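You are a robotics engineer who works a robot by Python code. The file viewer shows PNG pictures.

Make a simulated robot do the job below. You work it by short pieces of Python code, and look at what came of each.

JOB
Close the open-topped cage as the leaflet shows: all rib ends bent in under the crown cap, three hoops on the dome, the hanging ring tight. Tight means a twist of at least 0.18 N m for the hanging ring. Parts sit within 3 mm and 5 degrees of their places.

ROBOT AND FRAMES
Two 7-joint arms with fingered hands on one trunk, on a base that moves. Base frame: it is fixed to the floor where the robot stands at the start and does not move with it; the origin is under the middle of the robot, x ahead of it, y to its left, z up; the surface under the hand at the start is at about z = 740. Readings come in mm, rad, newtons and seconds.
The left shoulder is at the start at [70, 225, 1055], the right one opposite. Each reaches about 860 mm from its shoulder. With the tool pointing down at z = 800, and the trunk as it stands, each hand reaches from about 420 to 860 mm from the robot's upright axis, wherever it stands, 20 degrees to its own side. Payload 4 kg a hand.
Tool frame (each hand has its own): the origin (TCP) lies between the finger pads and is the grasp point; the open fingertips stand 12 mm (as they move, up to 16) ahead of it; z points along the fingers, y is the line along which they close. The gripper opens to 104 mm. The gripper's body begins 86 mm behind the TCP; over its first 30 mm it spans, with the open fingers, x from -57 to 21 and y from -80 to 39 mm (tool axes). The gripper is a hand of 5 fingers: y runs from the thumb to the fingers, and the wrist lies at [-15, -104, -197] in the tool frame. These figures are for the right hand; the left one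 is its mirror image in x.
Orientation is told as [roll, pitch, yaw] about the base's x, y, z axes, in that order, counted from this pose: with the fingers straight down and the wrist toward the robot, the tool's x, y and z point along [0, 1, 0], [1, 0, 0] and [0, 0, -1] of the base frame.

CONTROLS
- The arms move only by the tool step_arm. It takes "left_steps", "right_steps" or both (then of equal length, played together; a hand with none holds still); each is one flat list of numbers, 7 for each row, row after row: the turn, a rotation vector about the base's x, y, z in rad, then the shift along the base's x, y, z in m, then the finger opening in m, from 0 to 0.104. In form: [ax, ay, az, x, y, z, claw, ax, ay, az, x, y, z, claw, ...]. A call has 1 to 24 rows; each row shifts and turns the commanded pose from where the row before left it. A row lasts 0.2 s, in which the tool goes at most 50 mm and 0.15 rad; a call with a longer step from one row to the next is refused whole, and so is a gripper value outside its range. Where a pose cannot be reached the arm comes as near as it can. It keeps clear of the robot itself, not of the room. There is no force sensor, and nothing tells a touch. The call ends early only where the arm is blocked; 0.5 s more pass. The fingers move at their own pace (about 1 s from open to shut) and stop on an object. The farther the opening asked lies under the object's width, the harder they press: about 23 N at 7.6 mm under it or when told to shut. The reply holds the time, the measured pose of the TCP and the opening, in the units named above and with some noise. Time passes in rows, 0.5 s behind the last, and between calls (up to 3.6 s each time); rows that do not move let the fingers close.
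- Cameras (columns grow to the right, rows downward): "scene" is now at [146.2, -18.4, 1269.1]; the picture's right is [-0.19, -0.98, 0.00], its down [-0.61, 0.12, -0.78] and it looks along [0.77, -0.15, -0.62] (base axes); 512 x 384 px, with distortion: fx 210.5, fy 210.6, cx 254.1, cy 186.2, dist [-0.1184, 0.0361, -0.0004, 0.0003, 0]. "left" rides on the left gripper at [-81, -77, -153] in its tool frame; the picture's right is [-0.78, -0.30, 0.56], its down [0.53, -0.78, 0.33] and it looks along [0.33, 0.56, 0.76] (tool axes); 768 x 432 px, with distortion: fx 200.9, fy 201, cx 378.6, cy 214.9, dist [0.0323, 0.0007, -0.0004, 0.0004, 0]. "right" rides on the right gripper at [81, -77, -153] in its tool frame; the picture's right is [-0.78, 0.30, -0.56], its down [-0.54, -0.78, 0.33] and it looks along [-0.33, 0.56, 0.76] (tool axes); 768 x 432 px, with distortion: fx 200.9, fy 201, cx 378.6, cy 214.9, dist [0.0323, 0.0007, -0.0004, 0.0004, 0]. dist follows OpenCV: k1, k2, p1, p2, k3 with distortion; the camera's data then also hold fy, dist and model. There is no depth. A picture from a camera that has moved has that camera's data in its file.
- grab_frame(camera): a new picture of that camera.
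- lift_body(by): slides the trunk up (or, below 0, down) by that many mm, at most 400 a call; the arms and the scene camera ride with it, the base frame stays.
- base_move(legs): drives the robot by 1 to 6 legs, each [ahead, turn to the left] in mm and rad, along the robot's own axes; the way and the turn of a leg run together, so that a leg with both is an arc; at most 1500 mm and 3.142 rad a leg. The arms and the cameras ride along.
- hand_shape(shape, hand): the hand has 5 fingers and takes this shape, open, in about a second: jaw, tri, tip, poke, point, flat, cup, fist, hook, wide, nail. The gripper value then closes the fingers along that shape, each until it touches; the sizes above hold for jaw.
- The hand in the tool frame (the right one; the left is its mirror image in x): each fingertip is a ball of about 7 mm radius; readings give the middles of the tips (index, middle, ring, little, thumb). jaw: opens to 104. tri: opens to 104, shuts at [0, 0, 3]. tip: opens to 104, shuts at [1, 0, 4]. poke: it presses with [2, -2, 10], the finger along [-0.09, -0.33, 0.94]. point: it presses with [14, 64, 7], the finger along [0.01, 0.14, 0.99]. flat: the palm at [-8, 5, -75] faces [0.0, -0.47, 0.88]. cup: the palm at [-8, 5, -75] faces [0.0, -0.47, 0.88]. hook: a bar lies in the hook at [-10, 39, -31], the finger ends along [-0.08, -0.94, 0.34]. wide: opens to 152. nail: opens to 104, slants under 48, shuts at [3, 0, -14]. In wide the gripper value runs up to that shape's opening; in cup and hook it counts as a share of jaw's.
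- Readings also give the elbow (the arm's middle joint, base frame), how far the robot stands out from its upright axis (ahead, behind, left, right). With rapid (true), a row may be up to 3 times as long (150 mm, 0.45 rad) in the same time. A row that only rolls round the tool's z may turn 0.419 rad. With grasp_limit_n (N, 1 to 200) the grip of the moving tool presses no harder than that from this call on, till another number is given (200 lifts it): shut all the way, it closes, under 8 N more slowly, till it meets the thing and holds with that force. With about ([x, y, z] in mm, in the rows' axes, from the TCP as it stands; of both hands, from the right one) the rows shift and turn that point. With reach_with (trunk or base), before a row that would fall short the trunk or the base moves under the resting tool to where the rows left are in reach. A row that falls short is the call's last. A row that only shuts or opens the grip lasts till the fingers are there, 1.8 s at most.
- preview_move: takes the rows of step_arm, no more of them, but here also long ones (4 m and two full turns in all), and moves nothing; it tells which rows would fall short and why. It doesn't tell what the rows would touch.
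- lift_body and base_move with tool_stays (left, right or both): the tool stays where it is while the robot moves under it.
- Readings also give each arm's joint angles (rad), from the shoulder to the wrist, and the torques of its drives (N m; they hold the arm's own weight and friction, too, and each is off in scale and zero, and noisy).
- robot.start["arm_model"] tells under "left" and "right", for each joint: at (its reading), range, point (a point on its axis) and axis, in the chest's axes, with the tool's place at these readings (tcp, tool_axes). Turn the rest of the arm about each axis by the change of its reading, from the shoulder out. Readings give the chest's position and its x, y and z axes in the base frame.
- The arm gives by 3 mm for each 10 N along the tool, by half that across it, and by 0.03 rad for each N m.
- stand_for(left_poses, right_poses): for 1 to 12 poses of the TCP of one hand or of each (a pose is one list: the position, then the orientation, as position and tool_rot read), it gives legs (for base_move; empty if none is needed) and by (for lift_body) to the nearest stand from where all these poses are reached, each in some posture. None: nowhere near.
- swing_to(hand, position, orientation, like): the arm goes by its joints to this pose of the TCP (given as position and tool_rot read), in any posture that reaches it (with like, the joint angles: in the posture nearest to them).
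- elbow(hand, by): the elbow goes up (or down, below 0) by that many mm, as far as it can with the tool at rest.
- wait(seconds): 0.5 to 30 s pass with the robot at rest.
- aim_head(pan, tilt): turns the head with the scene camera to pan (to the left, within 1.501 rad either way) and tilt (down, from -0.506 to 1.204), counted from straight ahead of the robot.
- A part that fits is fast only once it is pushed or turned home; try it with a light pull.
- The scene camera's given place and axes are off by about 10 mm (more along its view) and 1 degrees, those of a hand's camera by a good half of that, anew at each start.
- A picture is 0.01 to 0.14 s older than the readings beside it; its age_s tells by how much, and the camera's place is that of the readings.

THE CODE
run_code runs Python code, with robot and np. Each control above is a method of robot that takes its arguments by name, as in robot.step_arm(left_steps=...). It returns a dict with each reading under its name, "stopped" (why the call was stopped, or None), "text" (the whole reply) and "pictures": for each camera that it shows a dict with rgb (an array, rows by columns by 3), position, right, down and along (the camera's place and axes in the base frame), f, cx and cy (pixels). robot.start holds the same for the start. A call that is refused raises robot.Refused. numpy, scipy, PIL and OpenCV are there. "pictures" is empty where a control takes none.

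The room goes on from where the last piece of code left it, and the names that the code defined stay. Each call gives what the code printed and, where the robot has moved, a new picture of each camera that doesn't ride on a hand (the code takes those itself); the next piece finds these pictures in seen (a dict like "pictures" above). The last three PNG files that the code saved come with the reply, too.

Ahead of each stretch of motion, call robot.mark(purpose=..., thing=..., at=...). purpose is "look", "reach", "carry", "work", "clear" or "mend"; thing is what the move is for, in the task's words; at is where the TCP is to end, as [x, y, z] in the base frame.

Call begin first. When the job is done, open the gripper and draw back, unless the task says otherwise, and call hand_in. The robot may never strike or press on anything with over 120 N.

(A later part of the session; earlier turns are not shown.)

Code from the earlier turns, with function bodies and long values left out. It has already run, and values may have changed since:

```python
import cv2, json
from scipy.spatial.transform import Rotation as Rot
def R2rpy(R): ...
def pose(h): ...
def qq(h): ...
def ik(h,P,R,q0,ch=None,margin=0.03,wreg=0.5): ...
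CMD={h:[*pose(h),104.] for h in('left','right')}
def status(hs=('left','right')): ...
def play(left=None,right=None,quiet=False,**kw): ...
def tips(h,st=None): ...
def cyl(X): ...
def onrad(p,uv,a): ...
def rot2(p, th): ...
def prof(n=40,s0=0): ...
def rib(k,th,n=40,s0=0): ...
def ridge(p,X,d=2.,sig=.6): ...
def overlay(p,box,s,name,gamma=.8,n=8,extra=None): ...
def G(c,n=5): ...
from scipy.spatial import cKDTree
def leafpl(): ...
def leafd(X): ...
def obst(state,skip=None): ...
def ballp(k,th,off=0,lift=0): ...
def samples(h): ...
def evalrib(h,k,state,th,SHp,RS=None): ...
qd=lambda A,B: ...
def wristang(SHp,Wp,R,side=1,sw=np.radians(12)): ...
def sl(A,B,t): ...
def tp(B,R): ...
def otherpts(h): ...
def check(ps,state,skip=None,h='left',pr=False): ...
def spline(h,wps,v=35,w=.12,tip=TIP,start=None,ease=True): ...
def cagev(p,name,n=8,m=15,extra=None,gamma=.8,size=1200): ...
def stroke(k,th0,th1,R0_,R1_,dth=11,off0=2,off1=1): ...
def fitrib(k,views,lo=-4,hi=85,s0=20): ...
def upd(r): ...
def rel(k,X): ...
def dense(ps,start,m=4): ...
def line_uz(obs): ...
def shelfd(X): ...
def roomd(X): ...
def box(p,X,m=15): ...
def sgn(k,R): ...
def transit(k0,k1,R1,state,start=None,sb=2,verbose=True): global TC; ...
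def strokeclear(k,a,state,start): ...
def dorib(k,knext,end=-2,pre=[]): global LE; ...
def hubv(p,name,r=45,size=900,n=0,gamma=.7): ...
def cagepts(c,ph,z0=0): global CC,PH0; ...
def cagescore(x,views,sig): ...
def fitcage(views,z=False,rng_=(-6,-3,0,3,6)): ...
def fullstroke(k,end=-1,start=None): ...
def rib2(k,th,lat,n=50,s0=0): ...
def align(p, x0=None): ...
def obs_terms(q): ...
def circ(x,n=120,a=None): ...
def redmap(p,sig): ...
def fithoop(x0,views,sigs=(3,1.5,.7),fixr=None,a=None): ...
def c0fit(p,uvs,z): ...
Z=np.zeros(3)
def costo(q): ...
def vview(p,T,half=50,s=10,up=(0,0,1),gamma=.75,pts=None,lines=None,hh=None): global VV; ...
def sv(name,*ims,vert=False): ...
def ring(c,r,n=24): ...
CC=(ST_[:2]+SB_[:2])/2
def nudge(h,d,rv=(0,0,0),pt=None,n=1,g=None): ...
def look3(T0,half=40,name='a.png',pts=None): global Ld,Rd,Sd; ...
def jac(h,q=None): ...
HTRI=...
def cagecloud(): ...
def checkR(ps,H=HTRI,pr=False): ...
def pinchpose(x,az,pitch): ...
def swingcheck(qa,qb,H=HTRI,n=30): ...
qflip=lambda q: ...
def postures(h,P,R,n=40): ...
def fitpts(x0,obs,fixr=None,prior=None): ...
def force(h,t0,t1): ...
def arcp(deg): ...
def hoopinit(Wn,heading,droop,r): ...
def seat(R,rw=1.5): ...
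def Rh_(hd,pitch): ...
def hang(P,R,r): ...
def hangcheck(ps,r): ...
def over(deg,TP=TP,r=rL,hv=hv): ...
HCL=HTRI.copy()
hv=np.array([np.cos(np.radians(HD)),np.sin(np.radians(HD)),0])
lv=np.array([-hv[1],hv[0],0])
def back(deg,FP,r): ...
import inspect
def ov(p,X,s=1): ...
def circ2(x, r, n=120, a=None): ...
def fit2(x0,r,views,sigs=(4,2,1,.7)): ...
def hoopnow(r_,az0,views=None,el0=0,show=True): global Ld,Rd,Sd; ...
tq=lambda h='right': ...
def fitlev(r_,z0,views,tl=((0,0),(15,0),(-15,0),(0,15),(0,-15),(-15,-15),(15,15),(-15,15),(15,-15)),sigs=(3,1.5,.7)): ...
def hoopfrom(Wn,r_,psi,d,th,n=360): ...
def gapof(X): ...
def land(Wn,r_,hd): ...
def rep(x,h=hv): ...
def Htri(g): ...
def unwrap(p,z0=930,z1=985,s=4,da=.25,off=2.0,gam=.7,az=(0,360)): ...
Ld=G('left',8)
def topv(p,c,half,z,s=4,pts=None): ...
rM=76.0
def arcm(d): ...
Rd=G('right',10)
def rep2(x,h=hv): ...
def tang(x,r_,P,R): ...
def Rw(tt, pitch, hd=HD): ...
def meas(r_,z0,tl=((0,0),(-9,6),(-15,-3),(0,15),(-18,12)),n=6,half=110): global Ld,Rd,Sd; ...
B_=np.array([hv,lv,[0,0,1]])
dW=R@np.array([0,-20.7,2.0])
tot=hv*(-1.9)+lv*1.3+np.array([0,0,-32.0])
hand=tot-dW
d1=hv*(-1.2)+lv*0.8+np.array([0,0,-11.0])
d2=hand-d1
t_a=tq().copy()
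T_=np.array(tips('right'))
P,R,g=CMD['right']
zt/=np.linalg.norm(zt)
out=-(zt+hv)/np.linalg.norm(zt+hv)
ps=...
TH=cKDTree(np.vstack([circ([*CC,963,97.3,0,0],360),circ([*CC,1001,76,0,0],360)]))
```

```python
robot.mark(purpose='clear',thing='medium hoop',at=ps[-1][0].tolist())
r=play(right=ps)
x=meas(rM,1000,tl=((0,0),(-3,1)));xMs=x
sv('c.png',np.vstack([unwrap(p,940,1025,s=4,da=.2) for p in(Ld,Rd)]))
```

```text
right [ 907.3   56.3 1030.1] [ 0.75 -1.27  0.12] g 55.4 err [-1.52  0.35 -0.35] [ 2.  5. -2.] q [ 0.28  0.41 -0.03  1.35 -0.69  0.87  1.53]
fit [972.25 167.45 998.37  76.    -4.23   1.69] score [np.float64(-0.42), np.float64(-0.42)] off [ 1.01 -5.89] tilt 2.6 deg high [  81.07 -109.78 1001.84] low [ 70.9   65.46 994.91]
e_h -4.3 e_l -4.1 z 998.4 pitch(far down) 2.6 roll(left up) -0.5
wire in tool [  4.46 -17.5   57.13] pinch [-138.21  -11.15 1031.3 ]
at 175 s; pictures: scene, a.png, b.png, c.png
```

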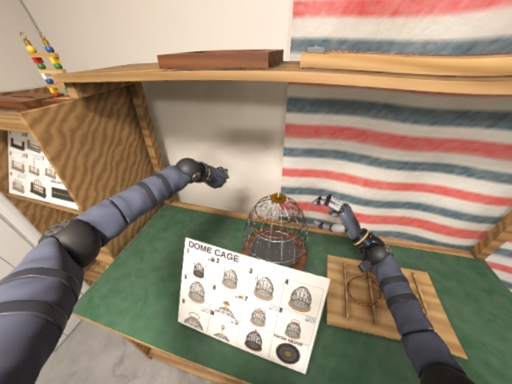

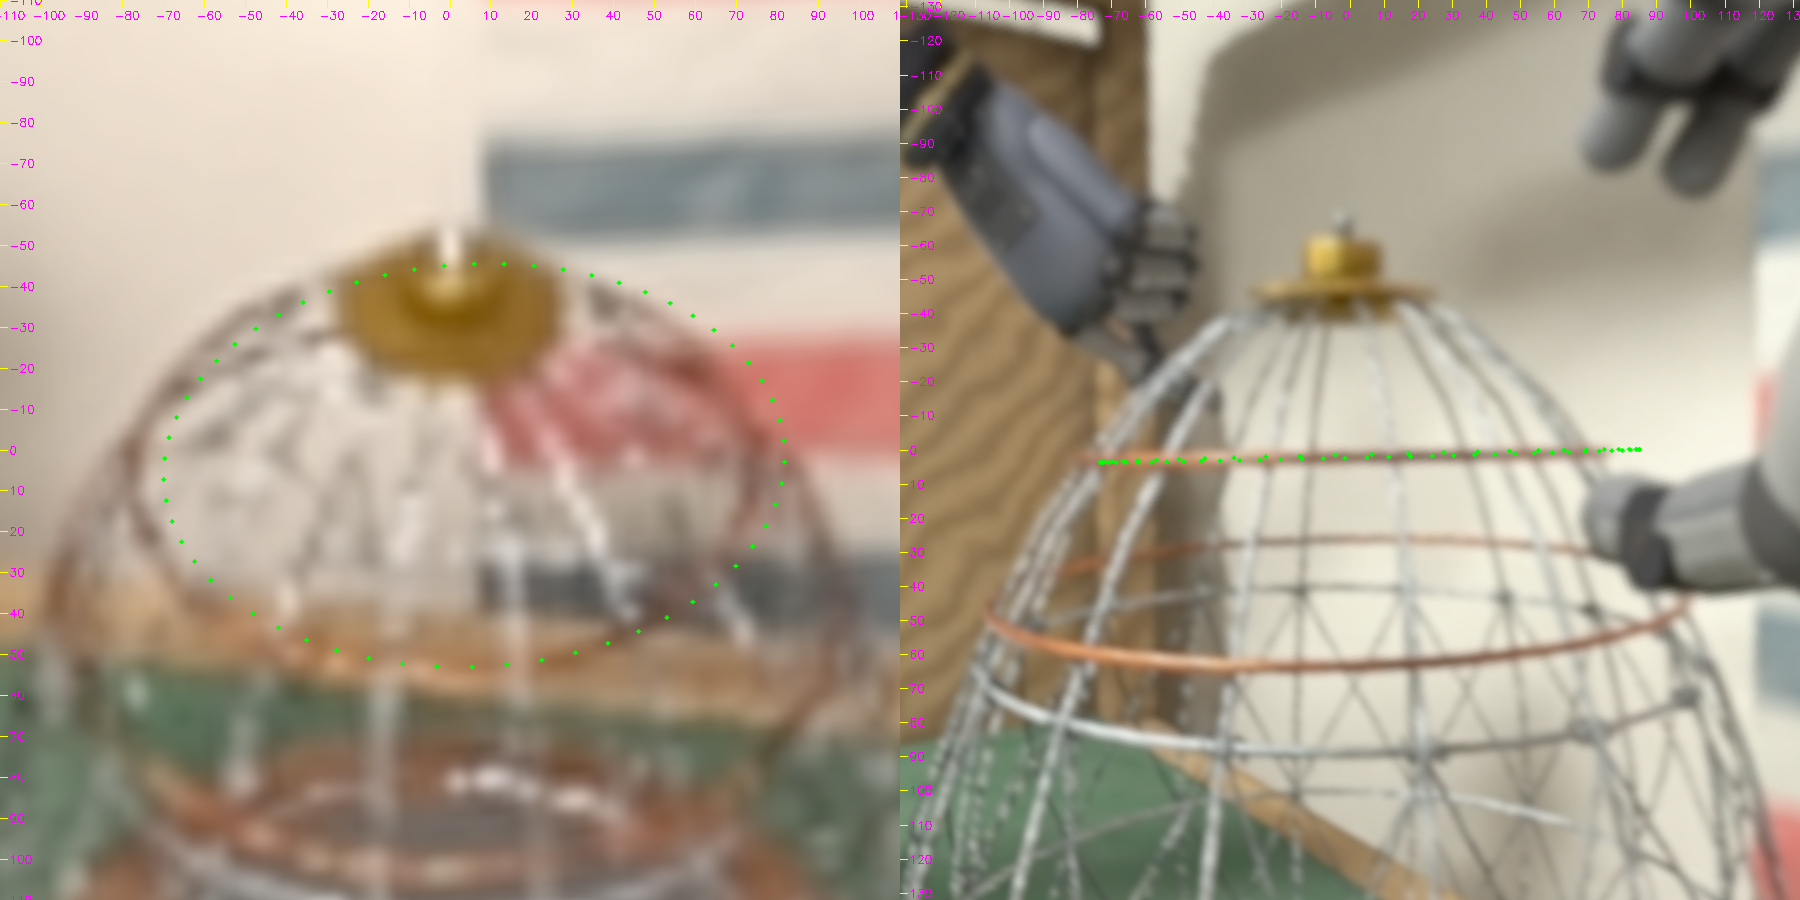

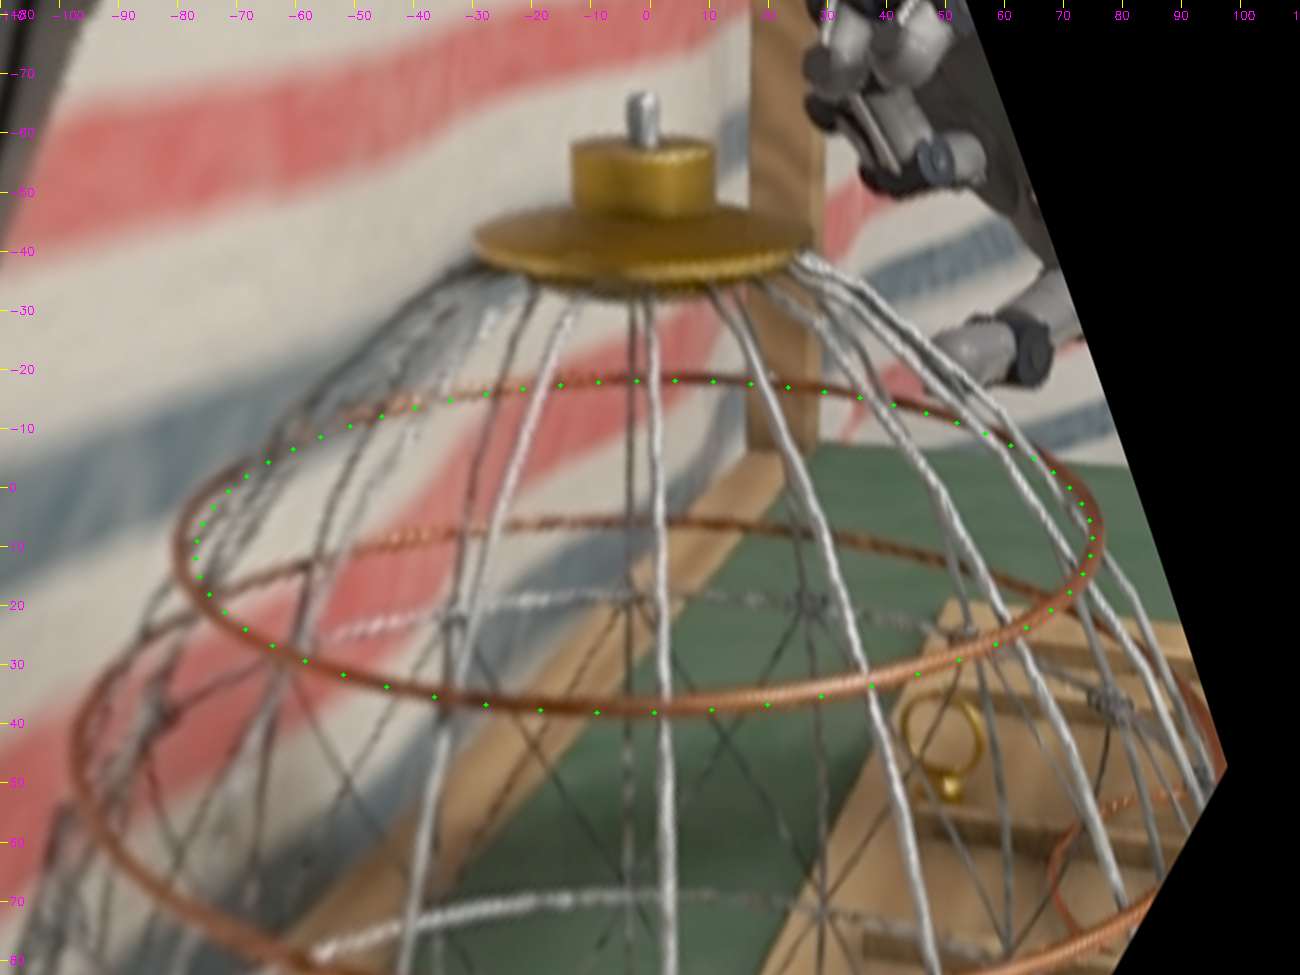

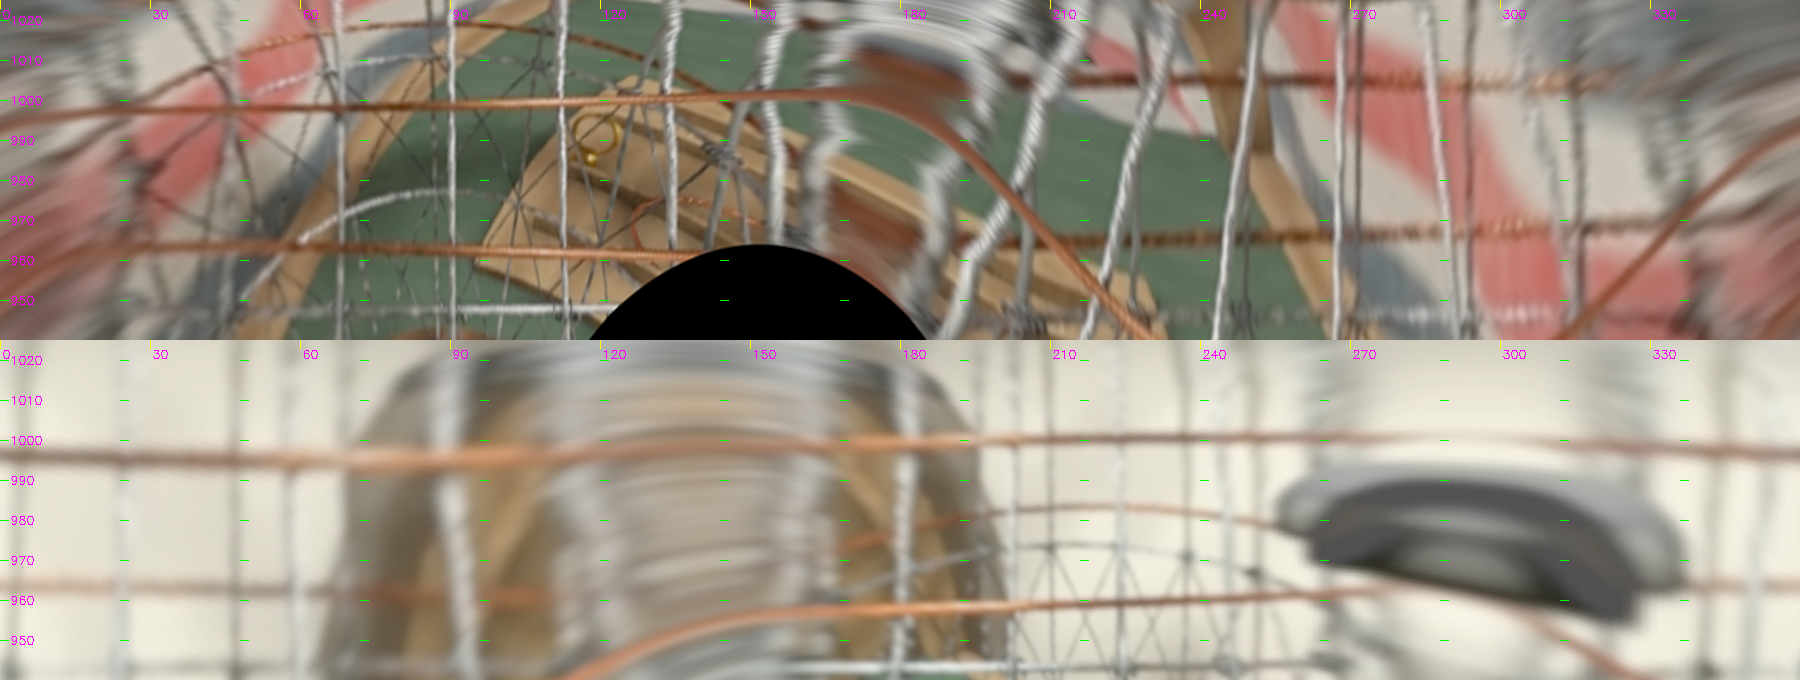

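```python
Ld=G('left',16);Rd=G('right',16);Sd=G('scene',16)
print(cyl(Ld['position']),cyl(Rd['position']))
def strips(p,zc,half=95,s=10,hh=38,gam=.75): return vview(p,[*CC,zc],half,s,hh=hh,gamma=gam)
sv('a.png',strips(Ld,1022,hh=48));sv('b.png',strips(Rd,1025,hh=48))
```

```text
[ 331.5    88.75 1113.36] [ 306.43 -143.52 1008.25]
at 175 s; pictures: a.png, b.png
```

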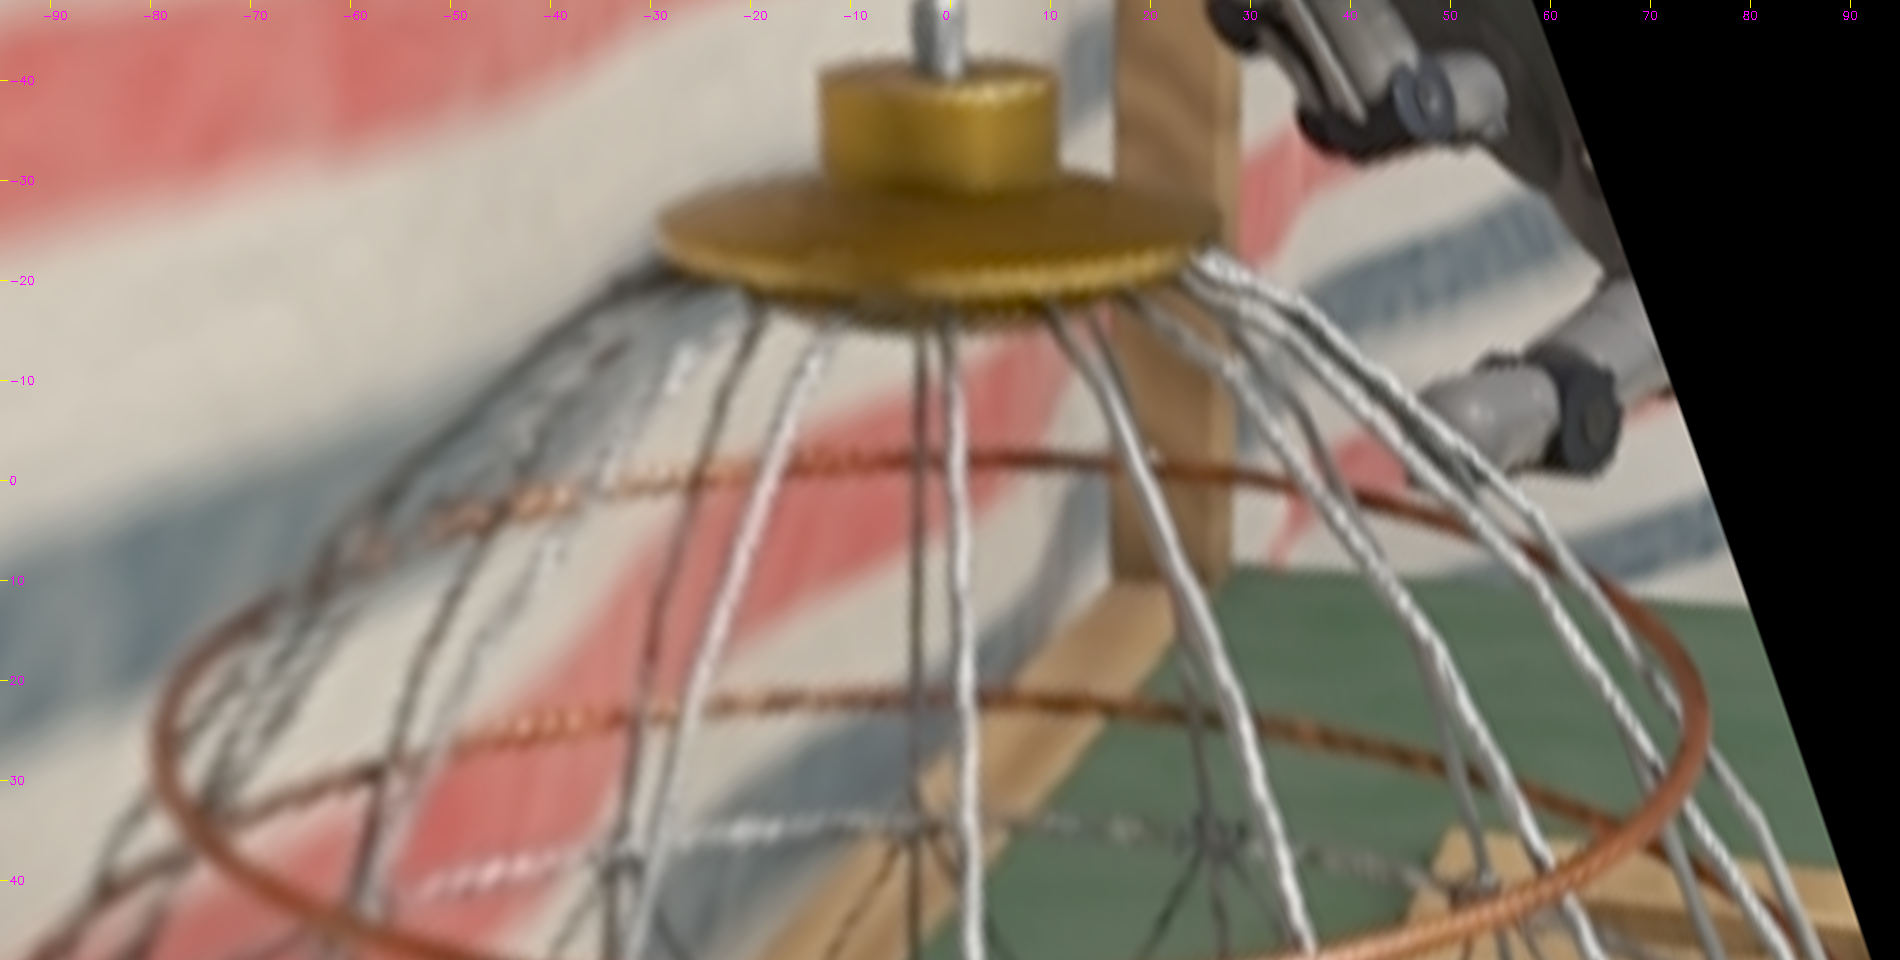

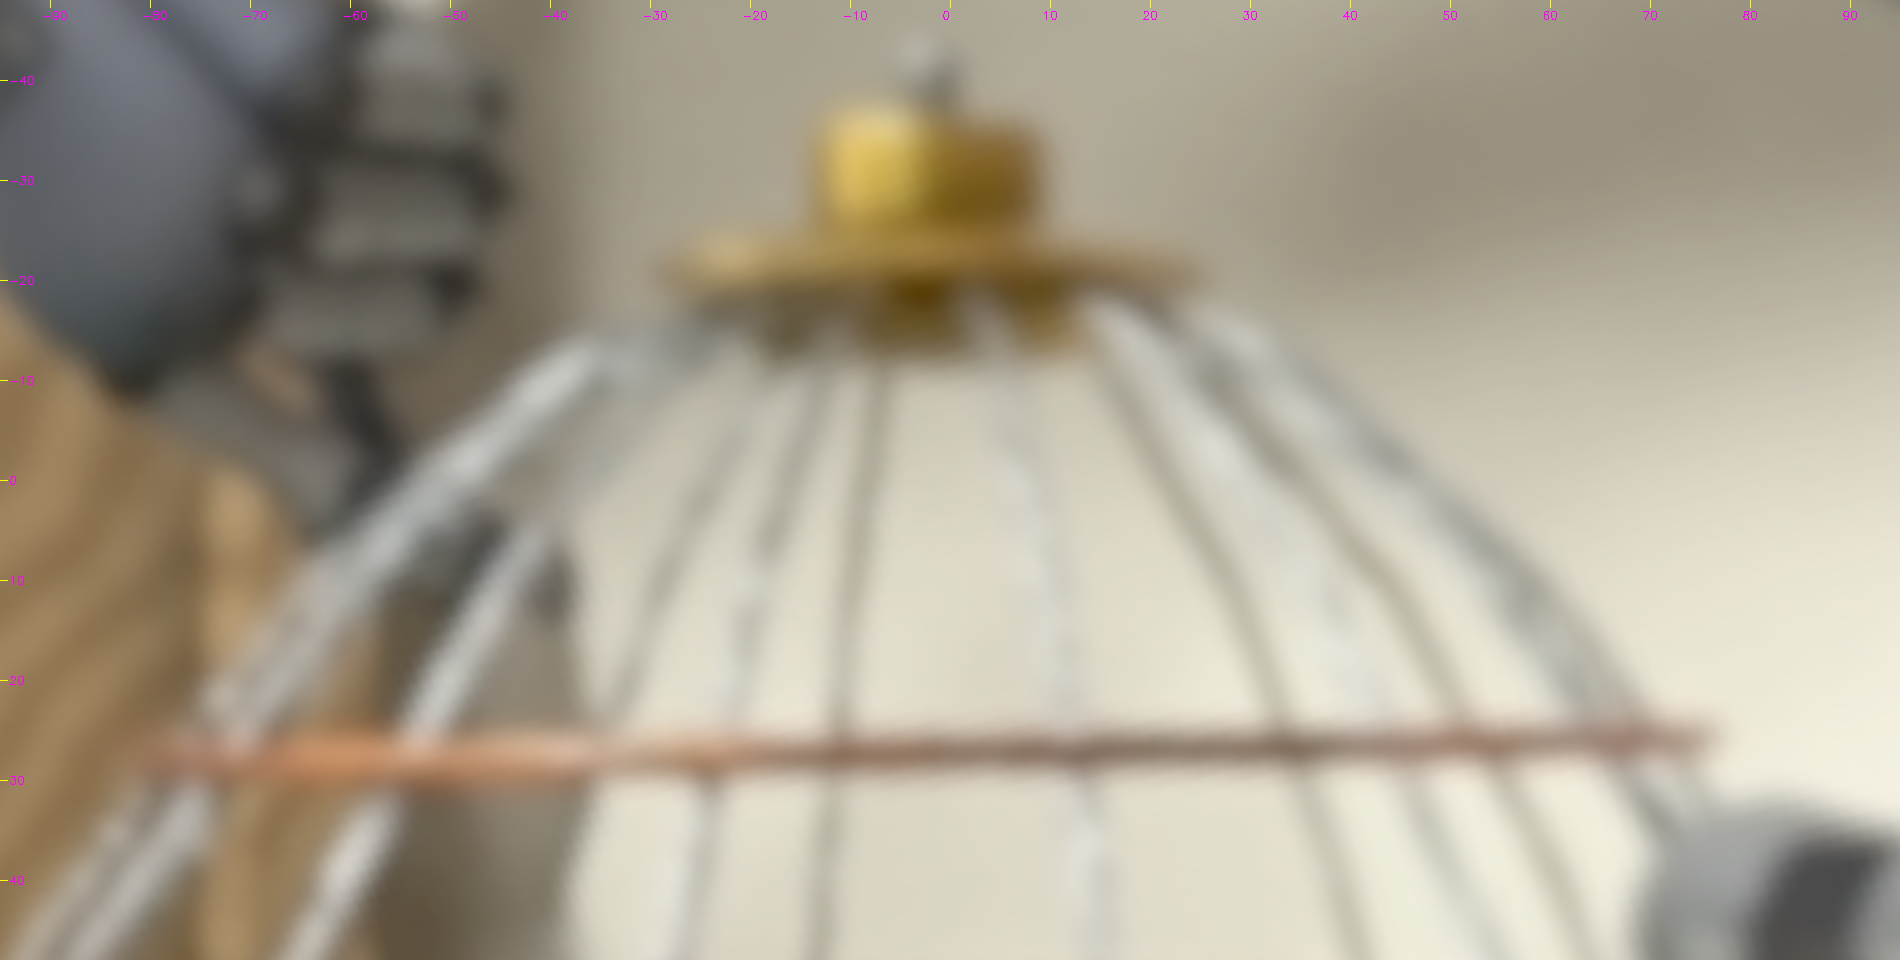

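```python
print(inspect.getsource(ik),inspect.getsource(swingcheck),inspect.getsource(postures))
def follow(ps,q):
    o=[]
    for P,R in ps:
        q,e=ik('right',P,R,q);o.append([e,*q])
    return np.array(o)
A_=np.array([768,-131,760.]);qpos=np.array([0.8,0.88,-1.02,0.57,-1.27,1.37,1.03]);qneg=np.array([0.9,0.9,-1.0,1.3,0.9,-1.35,0.6])
print('pick, + branch');hs=np.arange(80,-41,-15);print(np.c_[hs,follow([(A_,Rh_(h,0)) for h in hs],qpos)].round(2))
print('pick, - branch');hs=np.arange(-40,81,15);print(np.c_[hs,follow([(A_,Rh_(h,0)) for h in hs],qneg)].round(2))
B2=np.array([*CC,1026.])
print('place, + branch');hs=np.arange(110,-41,-15);print(np.c_[hs,follow([(B2,Rh_(h,0)) for h in hs],np.array([1.2,0.6,-1.2,1.2,-1.3,1.2,2.0]))].round(2))
print('place, - branch');hs=np.arange(-70,111,15);print(np.c_[hs,follow([(B2,Rh_(h,0)) for h in hs],qneg)].round(2))
```

```text
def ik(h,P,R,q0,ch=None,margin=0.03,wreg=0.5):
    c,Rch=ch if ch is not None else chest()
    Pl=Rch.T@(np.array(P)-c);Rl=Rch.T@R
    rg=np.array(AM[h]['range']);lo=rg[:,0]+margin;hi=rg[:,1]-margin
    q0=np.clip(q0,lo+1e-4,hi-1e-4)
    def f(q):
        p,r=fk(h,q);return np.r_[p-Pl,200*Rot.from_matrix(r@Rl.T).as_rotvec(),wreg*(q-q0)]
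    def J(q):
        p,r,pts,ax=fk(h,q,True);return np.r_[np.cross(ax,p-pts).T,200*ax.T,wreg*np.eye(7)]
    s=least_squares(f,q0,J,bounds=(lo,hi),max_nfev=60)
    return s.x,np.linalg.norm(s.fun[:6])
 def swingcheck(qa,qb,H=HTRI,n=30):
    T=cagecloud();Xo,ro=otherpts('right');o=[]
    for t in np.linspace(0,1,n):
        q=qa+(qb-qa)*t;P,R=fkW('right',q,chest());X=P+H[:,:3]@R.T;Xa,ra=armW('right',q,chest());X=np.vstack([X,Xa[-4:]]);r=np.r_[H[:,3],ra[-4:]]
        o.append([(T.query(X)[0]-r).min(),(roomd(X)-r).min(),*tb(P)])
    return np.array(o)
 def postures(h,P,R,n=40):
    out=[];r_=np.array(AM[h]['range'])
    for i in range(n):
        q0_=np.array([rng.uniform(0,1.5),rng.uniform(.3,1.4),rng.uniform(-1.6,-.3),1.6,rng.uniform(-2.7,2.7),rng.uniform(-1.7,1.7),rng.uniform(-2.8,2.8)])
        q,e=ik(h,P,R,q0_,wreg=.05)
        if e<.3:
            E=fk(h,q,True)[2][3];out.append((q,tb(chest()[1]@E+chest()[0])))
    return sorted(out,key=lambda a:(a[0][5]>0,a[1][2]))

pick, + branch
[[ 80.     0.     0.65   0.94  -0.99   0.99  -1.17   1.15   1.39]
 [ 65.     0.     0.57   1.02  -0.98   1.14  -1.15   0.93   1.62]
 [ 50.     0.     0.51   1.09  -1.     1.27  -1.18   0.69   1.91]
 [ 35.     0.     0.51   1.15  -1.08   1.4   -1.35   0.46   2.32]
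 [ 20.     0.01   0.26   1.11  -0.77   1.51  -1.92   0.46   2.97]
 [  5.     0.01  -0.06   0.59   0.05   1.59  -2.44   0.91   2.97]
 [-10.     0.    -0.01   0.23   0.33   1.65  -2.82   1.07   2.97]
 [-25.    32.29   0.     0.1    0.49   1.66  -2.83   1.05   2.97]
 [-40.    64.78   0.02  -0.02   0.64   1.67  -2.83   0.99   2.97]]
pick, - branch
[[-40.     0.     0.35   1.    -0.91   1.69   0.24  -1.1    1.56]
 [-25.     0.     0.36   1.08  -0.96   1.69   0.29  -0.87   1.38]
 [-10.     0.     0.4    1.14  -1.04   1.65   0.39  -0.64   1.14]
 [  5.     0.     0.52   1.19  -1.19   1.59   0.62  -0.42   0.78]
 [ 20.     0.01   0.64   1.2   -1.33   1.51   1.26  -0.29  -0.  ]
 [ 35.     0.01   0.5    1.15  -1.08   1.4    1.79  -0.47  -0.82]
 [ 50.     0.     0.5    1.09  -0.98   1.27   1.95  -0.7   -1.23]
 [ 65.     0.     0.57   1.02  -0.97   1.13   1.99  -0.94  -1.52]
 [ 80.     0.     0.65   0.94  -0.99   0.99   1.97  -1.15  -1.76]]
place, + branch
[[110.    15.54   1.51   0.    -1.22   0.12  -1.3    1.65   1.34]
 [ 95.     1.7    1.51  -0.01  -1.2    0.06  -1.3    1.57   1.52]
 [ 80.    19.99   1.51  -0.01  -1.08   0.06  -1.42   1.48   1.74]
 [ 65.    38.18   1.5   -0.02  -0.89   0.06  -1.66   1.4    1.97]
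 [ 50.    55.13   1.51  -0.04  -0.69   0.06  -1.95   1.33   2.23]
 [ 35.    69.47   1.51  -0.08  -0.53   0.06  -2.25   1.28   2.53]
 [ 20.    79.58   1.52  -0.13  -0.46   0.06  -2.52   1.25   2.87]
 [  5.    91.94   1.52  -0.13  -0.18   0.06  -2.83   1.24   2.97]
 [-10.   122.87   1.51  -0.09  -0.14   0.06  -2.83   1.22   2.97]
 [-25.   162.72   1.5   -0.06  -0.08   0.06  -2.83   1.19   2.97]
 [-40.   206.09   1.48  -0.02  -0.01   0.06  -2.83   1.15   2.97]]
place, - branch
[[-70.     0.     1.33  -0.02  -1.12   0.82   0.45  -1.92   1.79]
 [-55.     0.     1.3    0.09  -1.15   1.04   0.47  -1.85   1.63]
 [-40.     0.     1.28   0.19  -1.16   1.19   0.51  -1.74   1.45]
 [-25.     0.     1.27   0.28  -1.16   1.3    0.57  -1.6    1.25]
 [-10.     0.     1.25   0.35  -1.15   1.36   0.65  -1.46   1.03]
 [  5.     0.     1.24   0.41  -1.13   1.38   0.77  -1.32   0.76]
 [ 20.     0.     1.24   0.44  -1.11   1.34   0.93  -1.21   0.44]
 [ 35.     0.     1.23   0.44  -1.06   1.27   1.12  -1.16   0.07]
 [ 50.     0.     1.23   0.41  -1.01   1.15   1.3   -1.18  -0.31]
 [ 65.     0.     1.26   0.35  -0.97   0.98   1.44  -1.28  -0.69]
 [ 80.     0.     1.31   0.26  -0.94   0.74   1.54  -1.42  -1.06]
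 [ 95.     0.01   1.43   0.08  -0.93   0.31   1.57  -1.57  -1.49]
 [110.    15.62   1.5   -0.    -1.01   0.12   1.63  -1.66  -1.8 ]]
at 175 s; pictures: none, as the robot has not moved
```

```python
RS=Rh_(-14,0);Ppre=np.array([765,-130,850.])
qa=qq('right');qb,e=ik('right',Ppre,RS,np.array([0.5,1.0,-0.95,1.7,0.37,-0.8,1.19]));print(qa,qb,e)
o=swingcheck(qa,qb,Htri(56),16);print(o.round(0))
```

```text
[ 0.28  0.41 -0.03  1.35 -0.69  0.87  1.53] [ 0.46  1.3  -0.96  1.9   0.53 -0.84  1.16] 0.000534595751973784
[[  49.   74.  419.  762. 1030.]
 [  53.   77.  431.  758. 1043.]
 [  59.   81.  443.  755. 1052.]
 [  64.   86.  452.  752. 1057.]
 [  69.   90.  460.  748. 1058.]
 [  72.   94.  466.  743. 1053.]
 [  75.   96.  470.  737. 1044.]
 [  77.   98.  471.  729. 1030.]
 [  80.   97.  470.  718. 1012.]
 [  88.   95.  466.  704.  991.]
 [  98.   92.  457.  687.  967.]
 [ 110.   88.  445.  665.  941.]
 [ 124.   84.  427.  639.  915.]
 [ 148.   81.  404.  609.  891.]
 [ 179.   81.  376.  576.  868.]
 [ 208.   85.  342.  540.  850.]]
at 175 s; pictures: none, as the robot has not moved
```

```python
robot.mark(purpose='reach',thing='small hoop',at=[768,-131,761])
r=upd(robot.swing_to(hand='right',position=Ppre.tolist(),orientation=[float(v) for v in R2rpy(RS)],like=[float(v) for v in qb]));print(r['stopped'])
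CMD['right'][:2]=[Ppre.copy(),RS.copy()];status(['right'])
r=upd(robot.hand_shape(shape='wide',hand='right'));status(['right'])
P,R=pose('right');print((np.array(tips('right'))-P)@R)
Sd=G('scene',8);Rd=G('right',10)
x0=[768,-131,757,54.6,-14,-5];xS,fv=fithoop(x0,[Rd],sigs=(4,2,1,.7),fixr=54.6);print(xS,fv)
sv('a.png',ov(Rd,circ(xS,60),2));sv('b.png',topv(Rd,[775,-140],120,757),topv(Sd,[775,-140],120,757))
```

```text
None
right [ 763.8 -130.2  849.9] [-0.    0.   -0.24] g 56.0 err [-1.2 -0.2 -0.1] [-0.  2.  2.] q [ 0.39  1.28 -0.89  1.9   0.52 -0.85  1.13]
right [ 764.2 -130.6  849.7] [-0.    0.   -0.24] g 149.7 err [-0.8 -0.6 -0.3] [-1.  0.  2.] q [ 0.39  1.28 -0.89  1.9   0.52 -0.85  1.13]
[[  5.5  82.1 -13.9]
 [-11.   79.2  -9.9]
 [-27.8  72.9 -11.6]
 [-46.2  68.7 -28.6]
 [  0.6 -82.  -14. ]]
[ 766.06 -124.88  757.3    54.6   -13.9     5.26] -0.1505548506975174
at 179 s; pictures: scene, a.png, b.png
```

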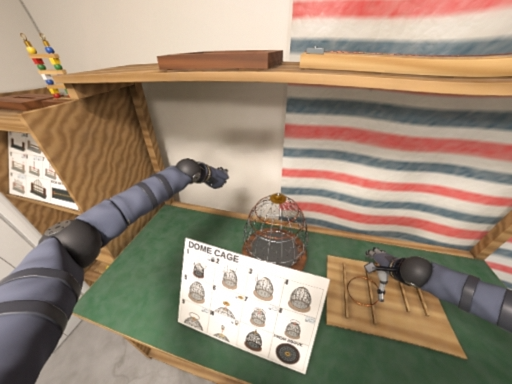

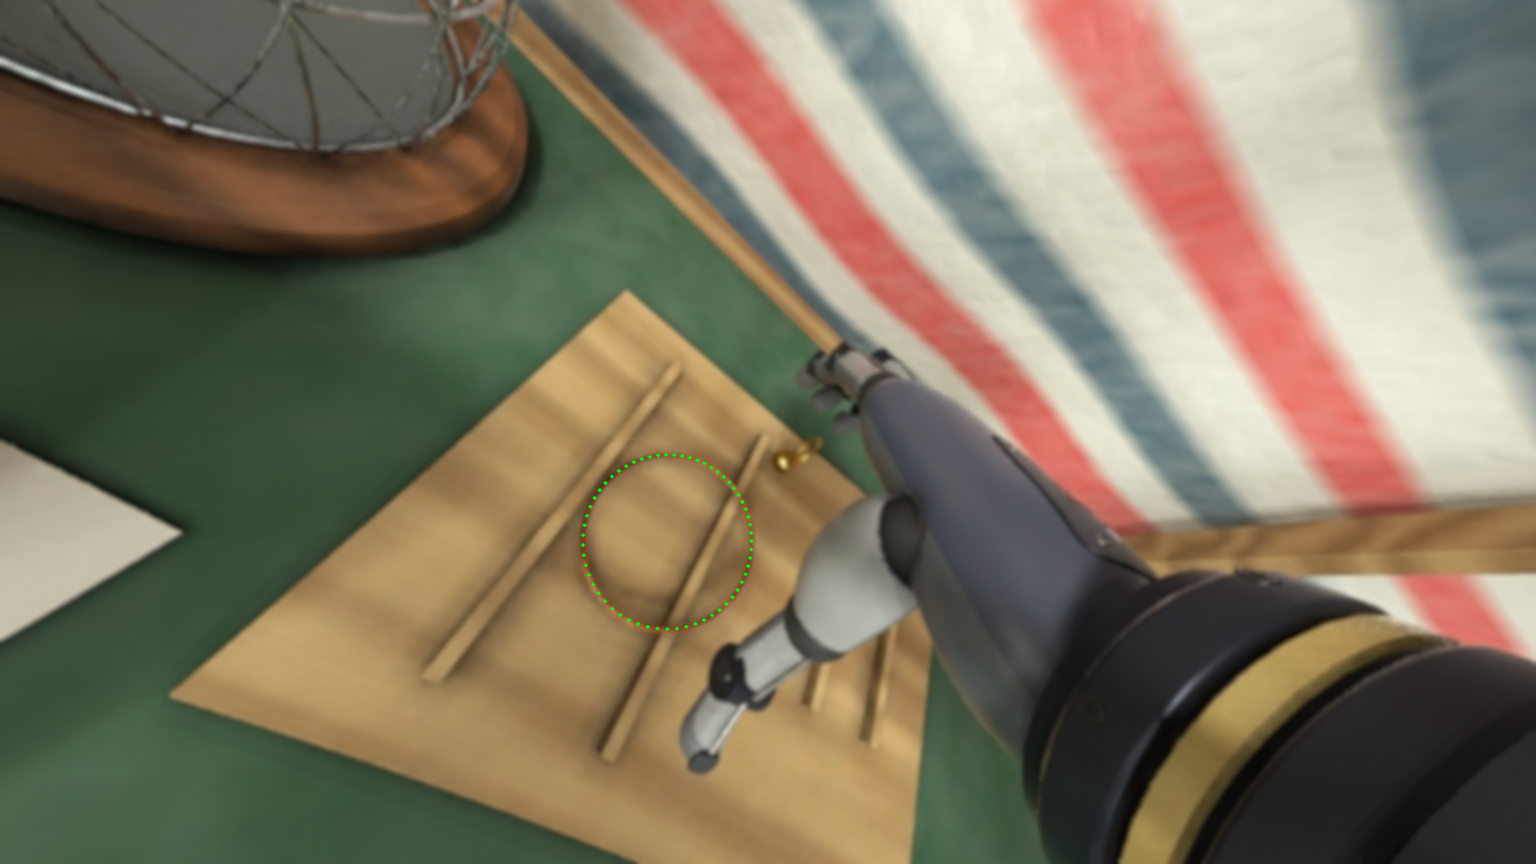

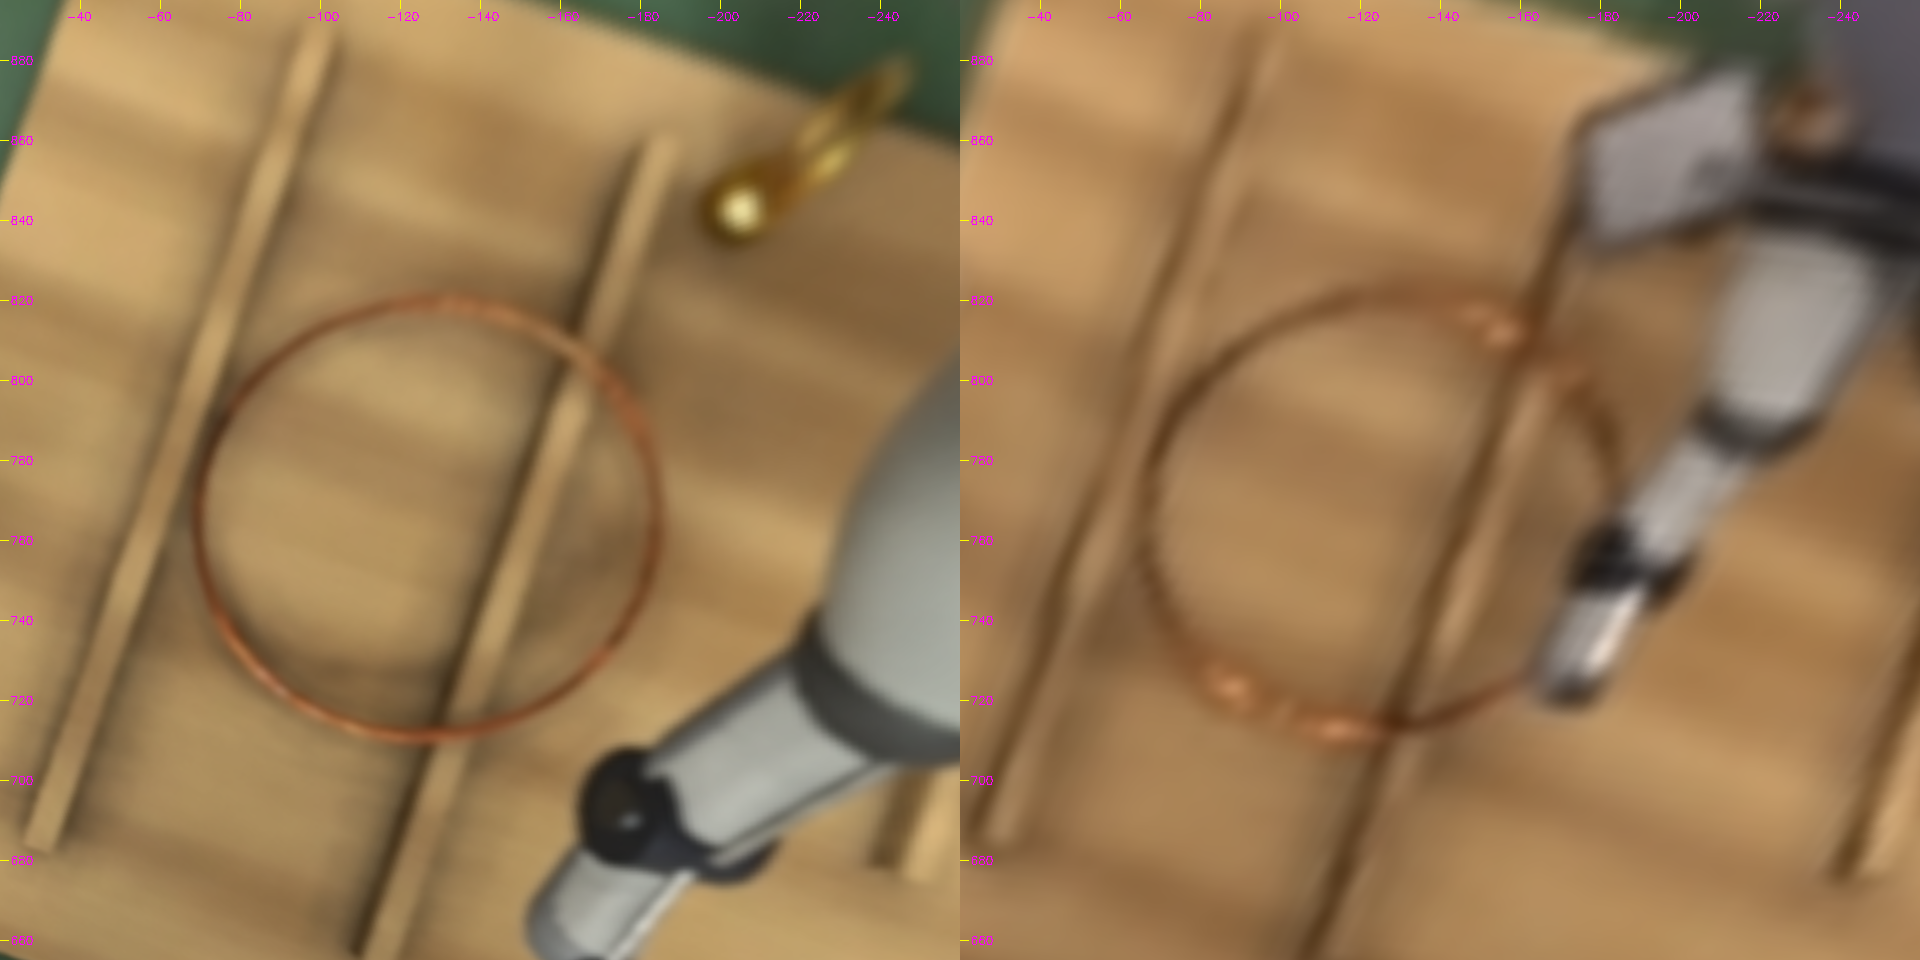

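```python
def Hwide(g):
    y=g/2+7;z=np.interp(g,[104,125,150],[3,-3,-14])
    H=HTRI.copy();H[0]=[5.5,y,z,7.2];H[1]=[-11,y-1,z+2,7.2];H[2]=[0,-y,z,7.5];H[3]=[6,y+6,z-18,10];H[4]=[-11,y+6,z-17,10];H[5]=[8,y-3,z-42,11];H[6]=[-10,y-3,z-42,11];H[7]=[9,(y+30)/2,-62,11];H[8]=[-9,(y+30)/2,-62,11]
    H[13]=[-28,y-3,z-1,7.2];H[14]=[-45,y-6,z-18,7.2];H[15]=[-28,y,z-30,11];H[16]=[-45,y-8,z-42,11];H[17]=[0,-y-6,z-20,11];H[18]=[0,-y+4,z-42,13];H[19]=[2,-y+14,-60,17]
    return H
hS=-17;hvS=np.array([np.cos(np.radians(hS)),np.sin(np.radians(hS)),0]);RSg=Rot.from_rotvec(np.radians(-12)*hvS).as_matrix()@Rh_(hS,0)
cS=xS[:3].copy();Pg=cS-RSg@np.array([-2,0,0.]);print(Pg)
ps=spline('right',[(Pg+[0,0,55],sl(RS,RSg,.7),130),(Pg+[0,0,26],RSg,122)],tip=Z,v=18,start=[CMD['right'][0],CMD['right'][1],150])
checkR(ps,Hwide(130));checkR([(Pg,RSg,122)],Hwide(122))
X=Pg+Hwide(122)[:,:3]@RSg.T;rg=np.array([843,-205,0.]);print(np.round(np.hypot(*(X[:17,:2]-rg[:2]).T)-Hwide(122)[:17,3]),X[:17,2].round())
```

```text
[ 766.63 -123.01  756.88]
cage 152.8 (row 4) room 43 (row 4 part 13) arm 154 other 430 ikerr 0.0 q6 1.07 n=5 end q [ 0.4   1.05 -0.97  1.76  0.24 -1.07  1.17]
cage 147.2 (row 0) room 14 (row 0 part 13) arm 152 other 439 ikerr 0.0 q6 1.03 n=1 end q [ 0.39  1.   -0.98  1.69  0.2  -1.03  1.19]
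[ 61.  47. 167.  60.  44.  69.  53.  80.  66.  93.  80.  70.  66.  36.  31.  35.  32.] [758. 759. 759. 775. 778. 798. 802. 816. 819. 828. 832. 838. 846. 766. 786. 794. 809.]
at 179 s; pictures: none, as the robot has not moved
```

```python
CMD['right'][2]=150
r=play(right=ps)
P,R=pose('right');T_=np.array(tips('right'));print((T_-P)@R)
Sd=G('scene',6);Rd=G('right',10)
xS2,fv=fithoop(xS,[Rd],sigs=(2,1,.7),fixr=54.6);print(xS2,fv)
sv('a.png',cv2.resize(ov(Rd,np.vstack([circ(xS2,60),T_]),1)[120:432,200:520],None,fx=4,fy=4,interpolation=cv2.INTER_CUBIC));sv('b.png',vview(Sd,P,130,4,pts=T_))
```

```text
right [ 766.8 -123.3  782.8] [-0.21 -0.   -0.29] g 122.6 err [ 0.17 -0.29 -0.08] [ 1. -4.  5.] q [ 0.42  1.06 -0.99  1.77  0.25 -1.07  1.18]
[[  6.   66.   -2.4]
 [-10.9  66.5  -0.2]
 [-26.4  69.2  -4.8]
 [-43.8  66.2 -25.3]
 [ -0.8 -68.9  -4. ]]
[ 767.03 -123.96  755.69   54.6   -15.08    5.  ] -0.15622642636299133
at 180 s; pictures: scene, a.png, b.png
```

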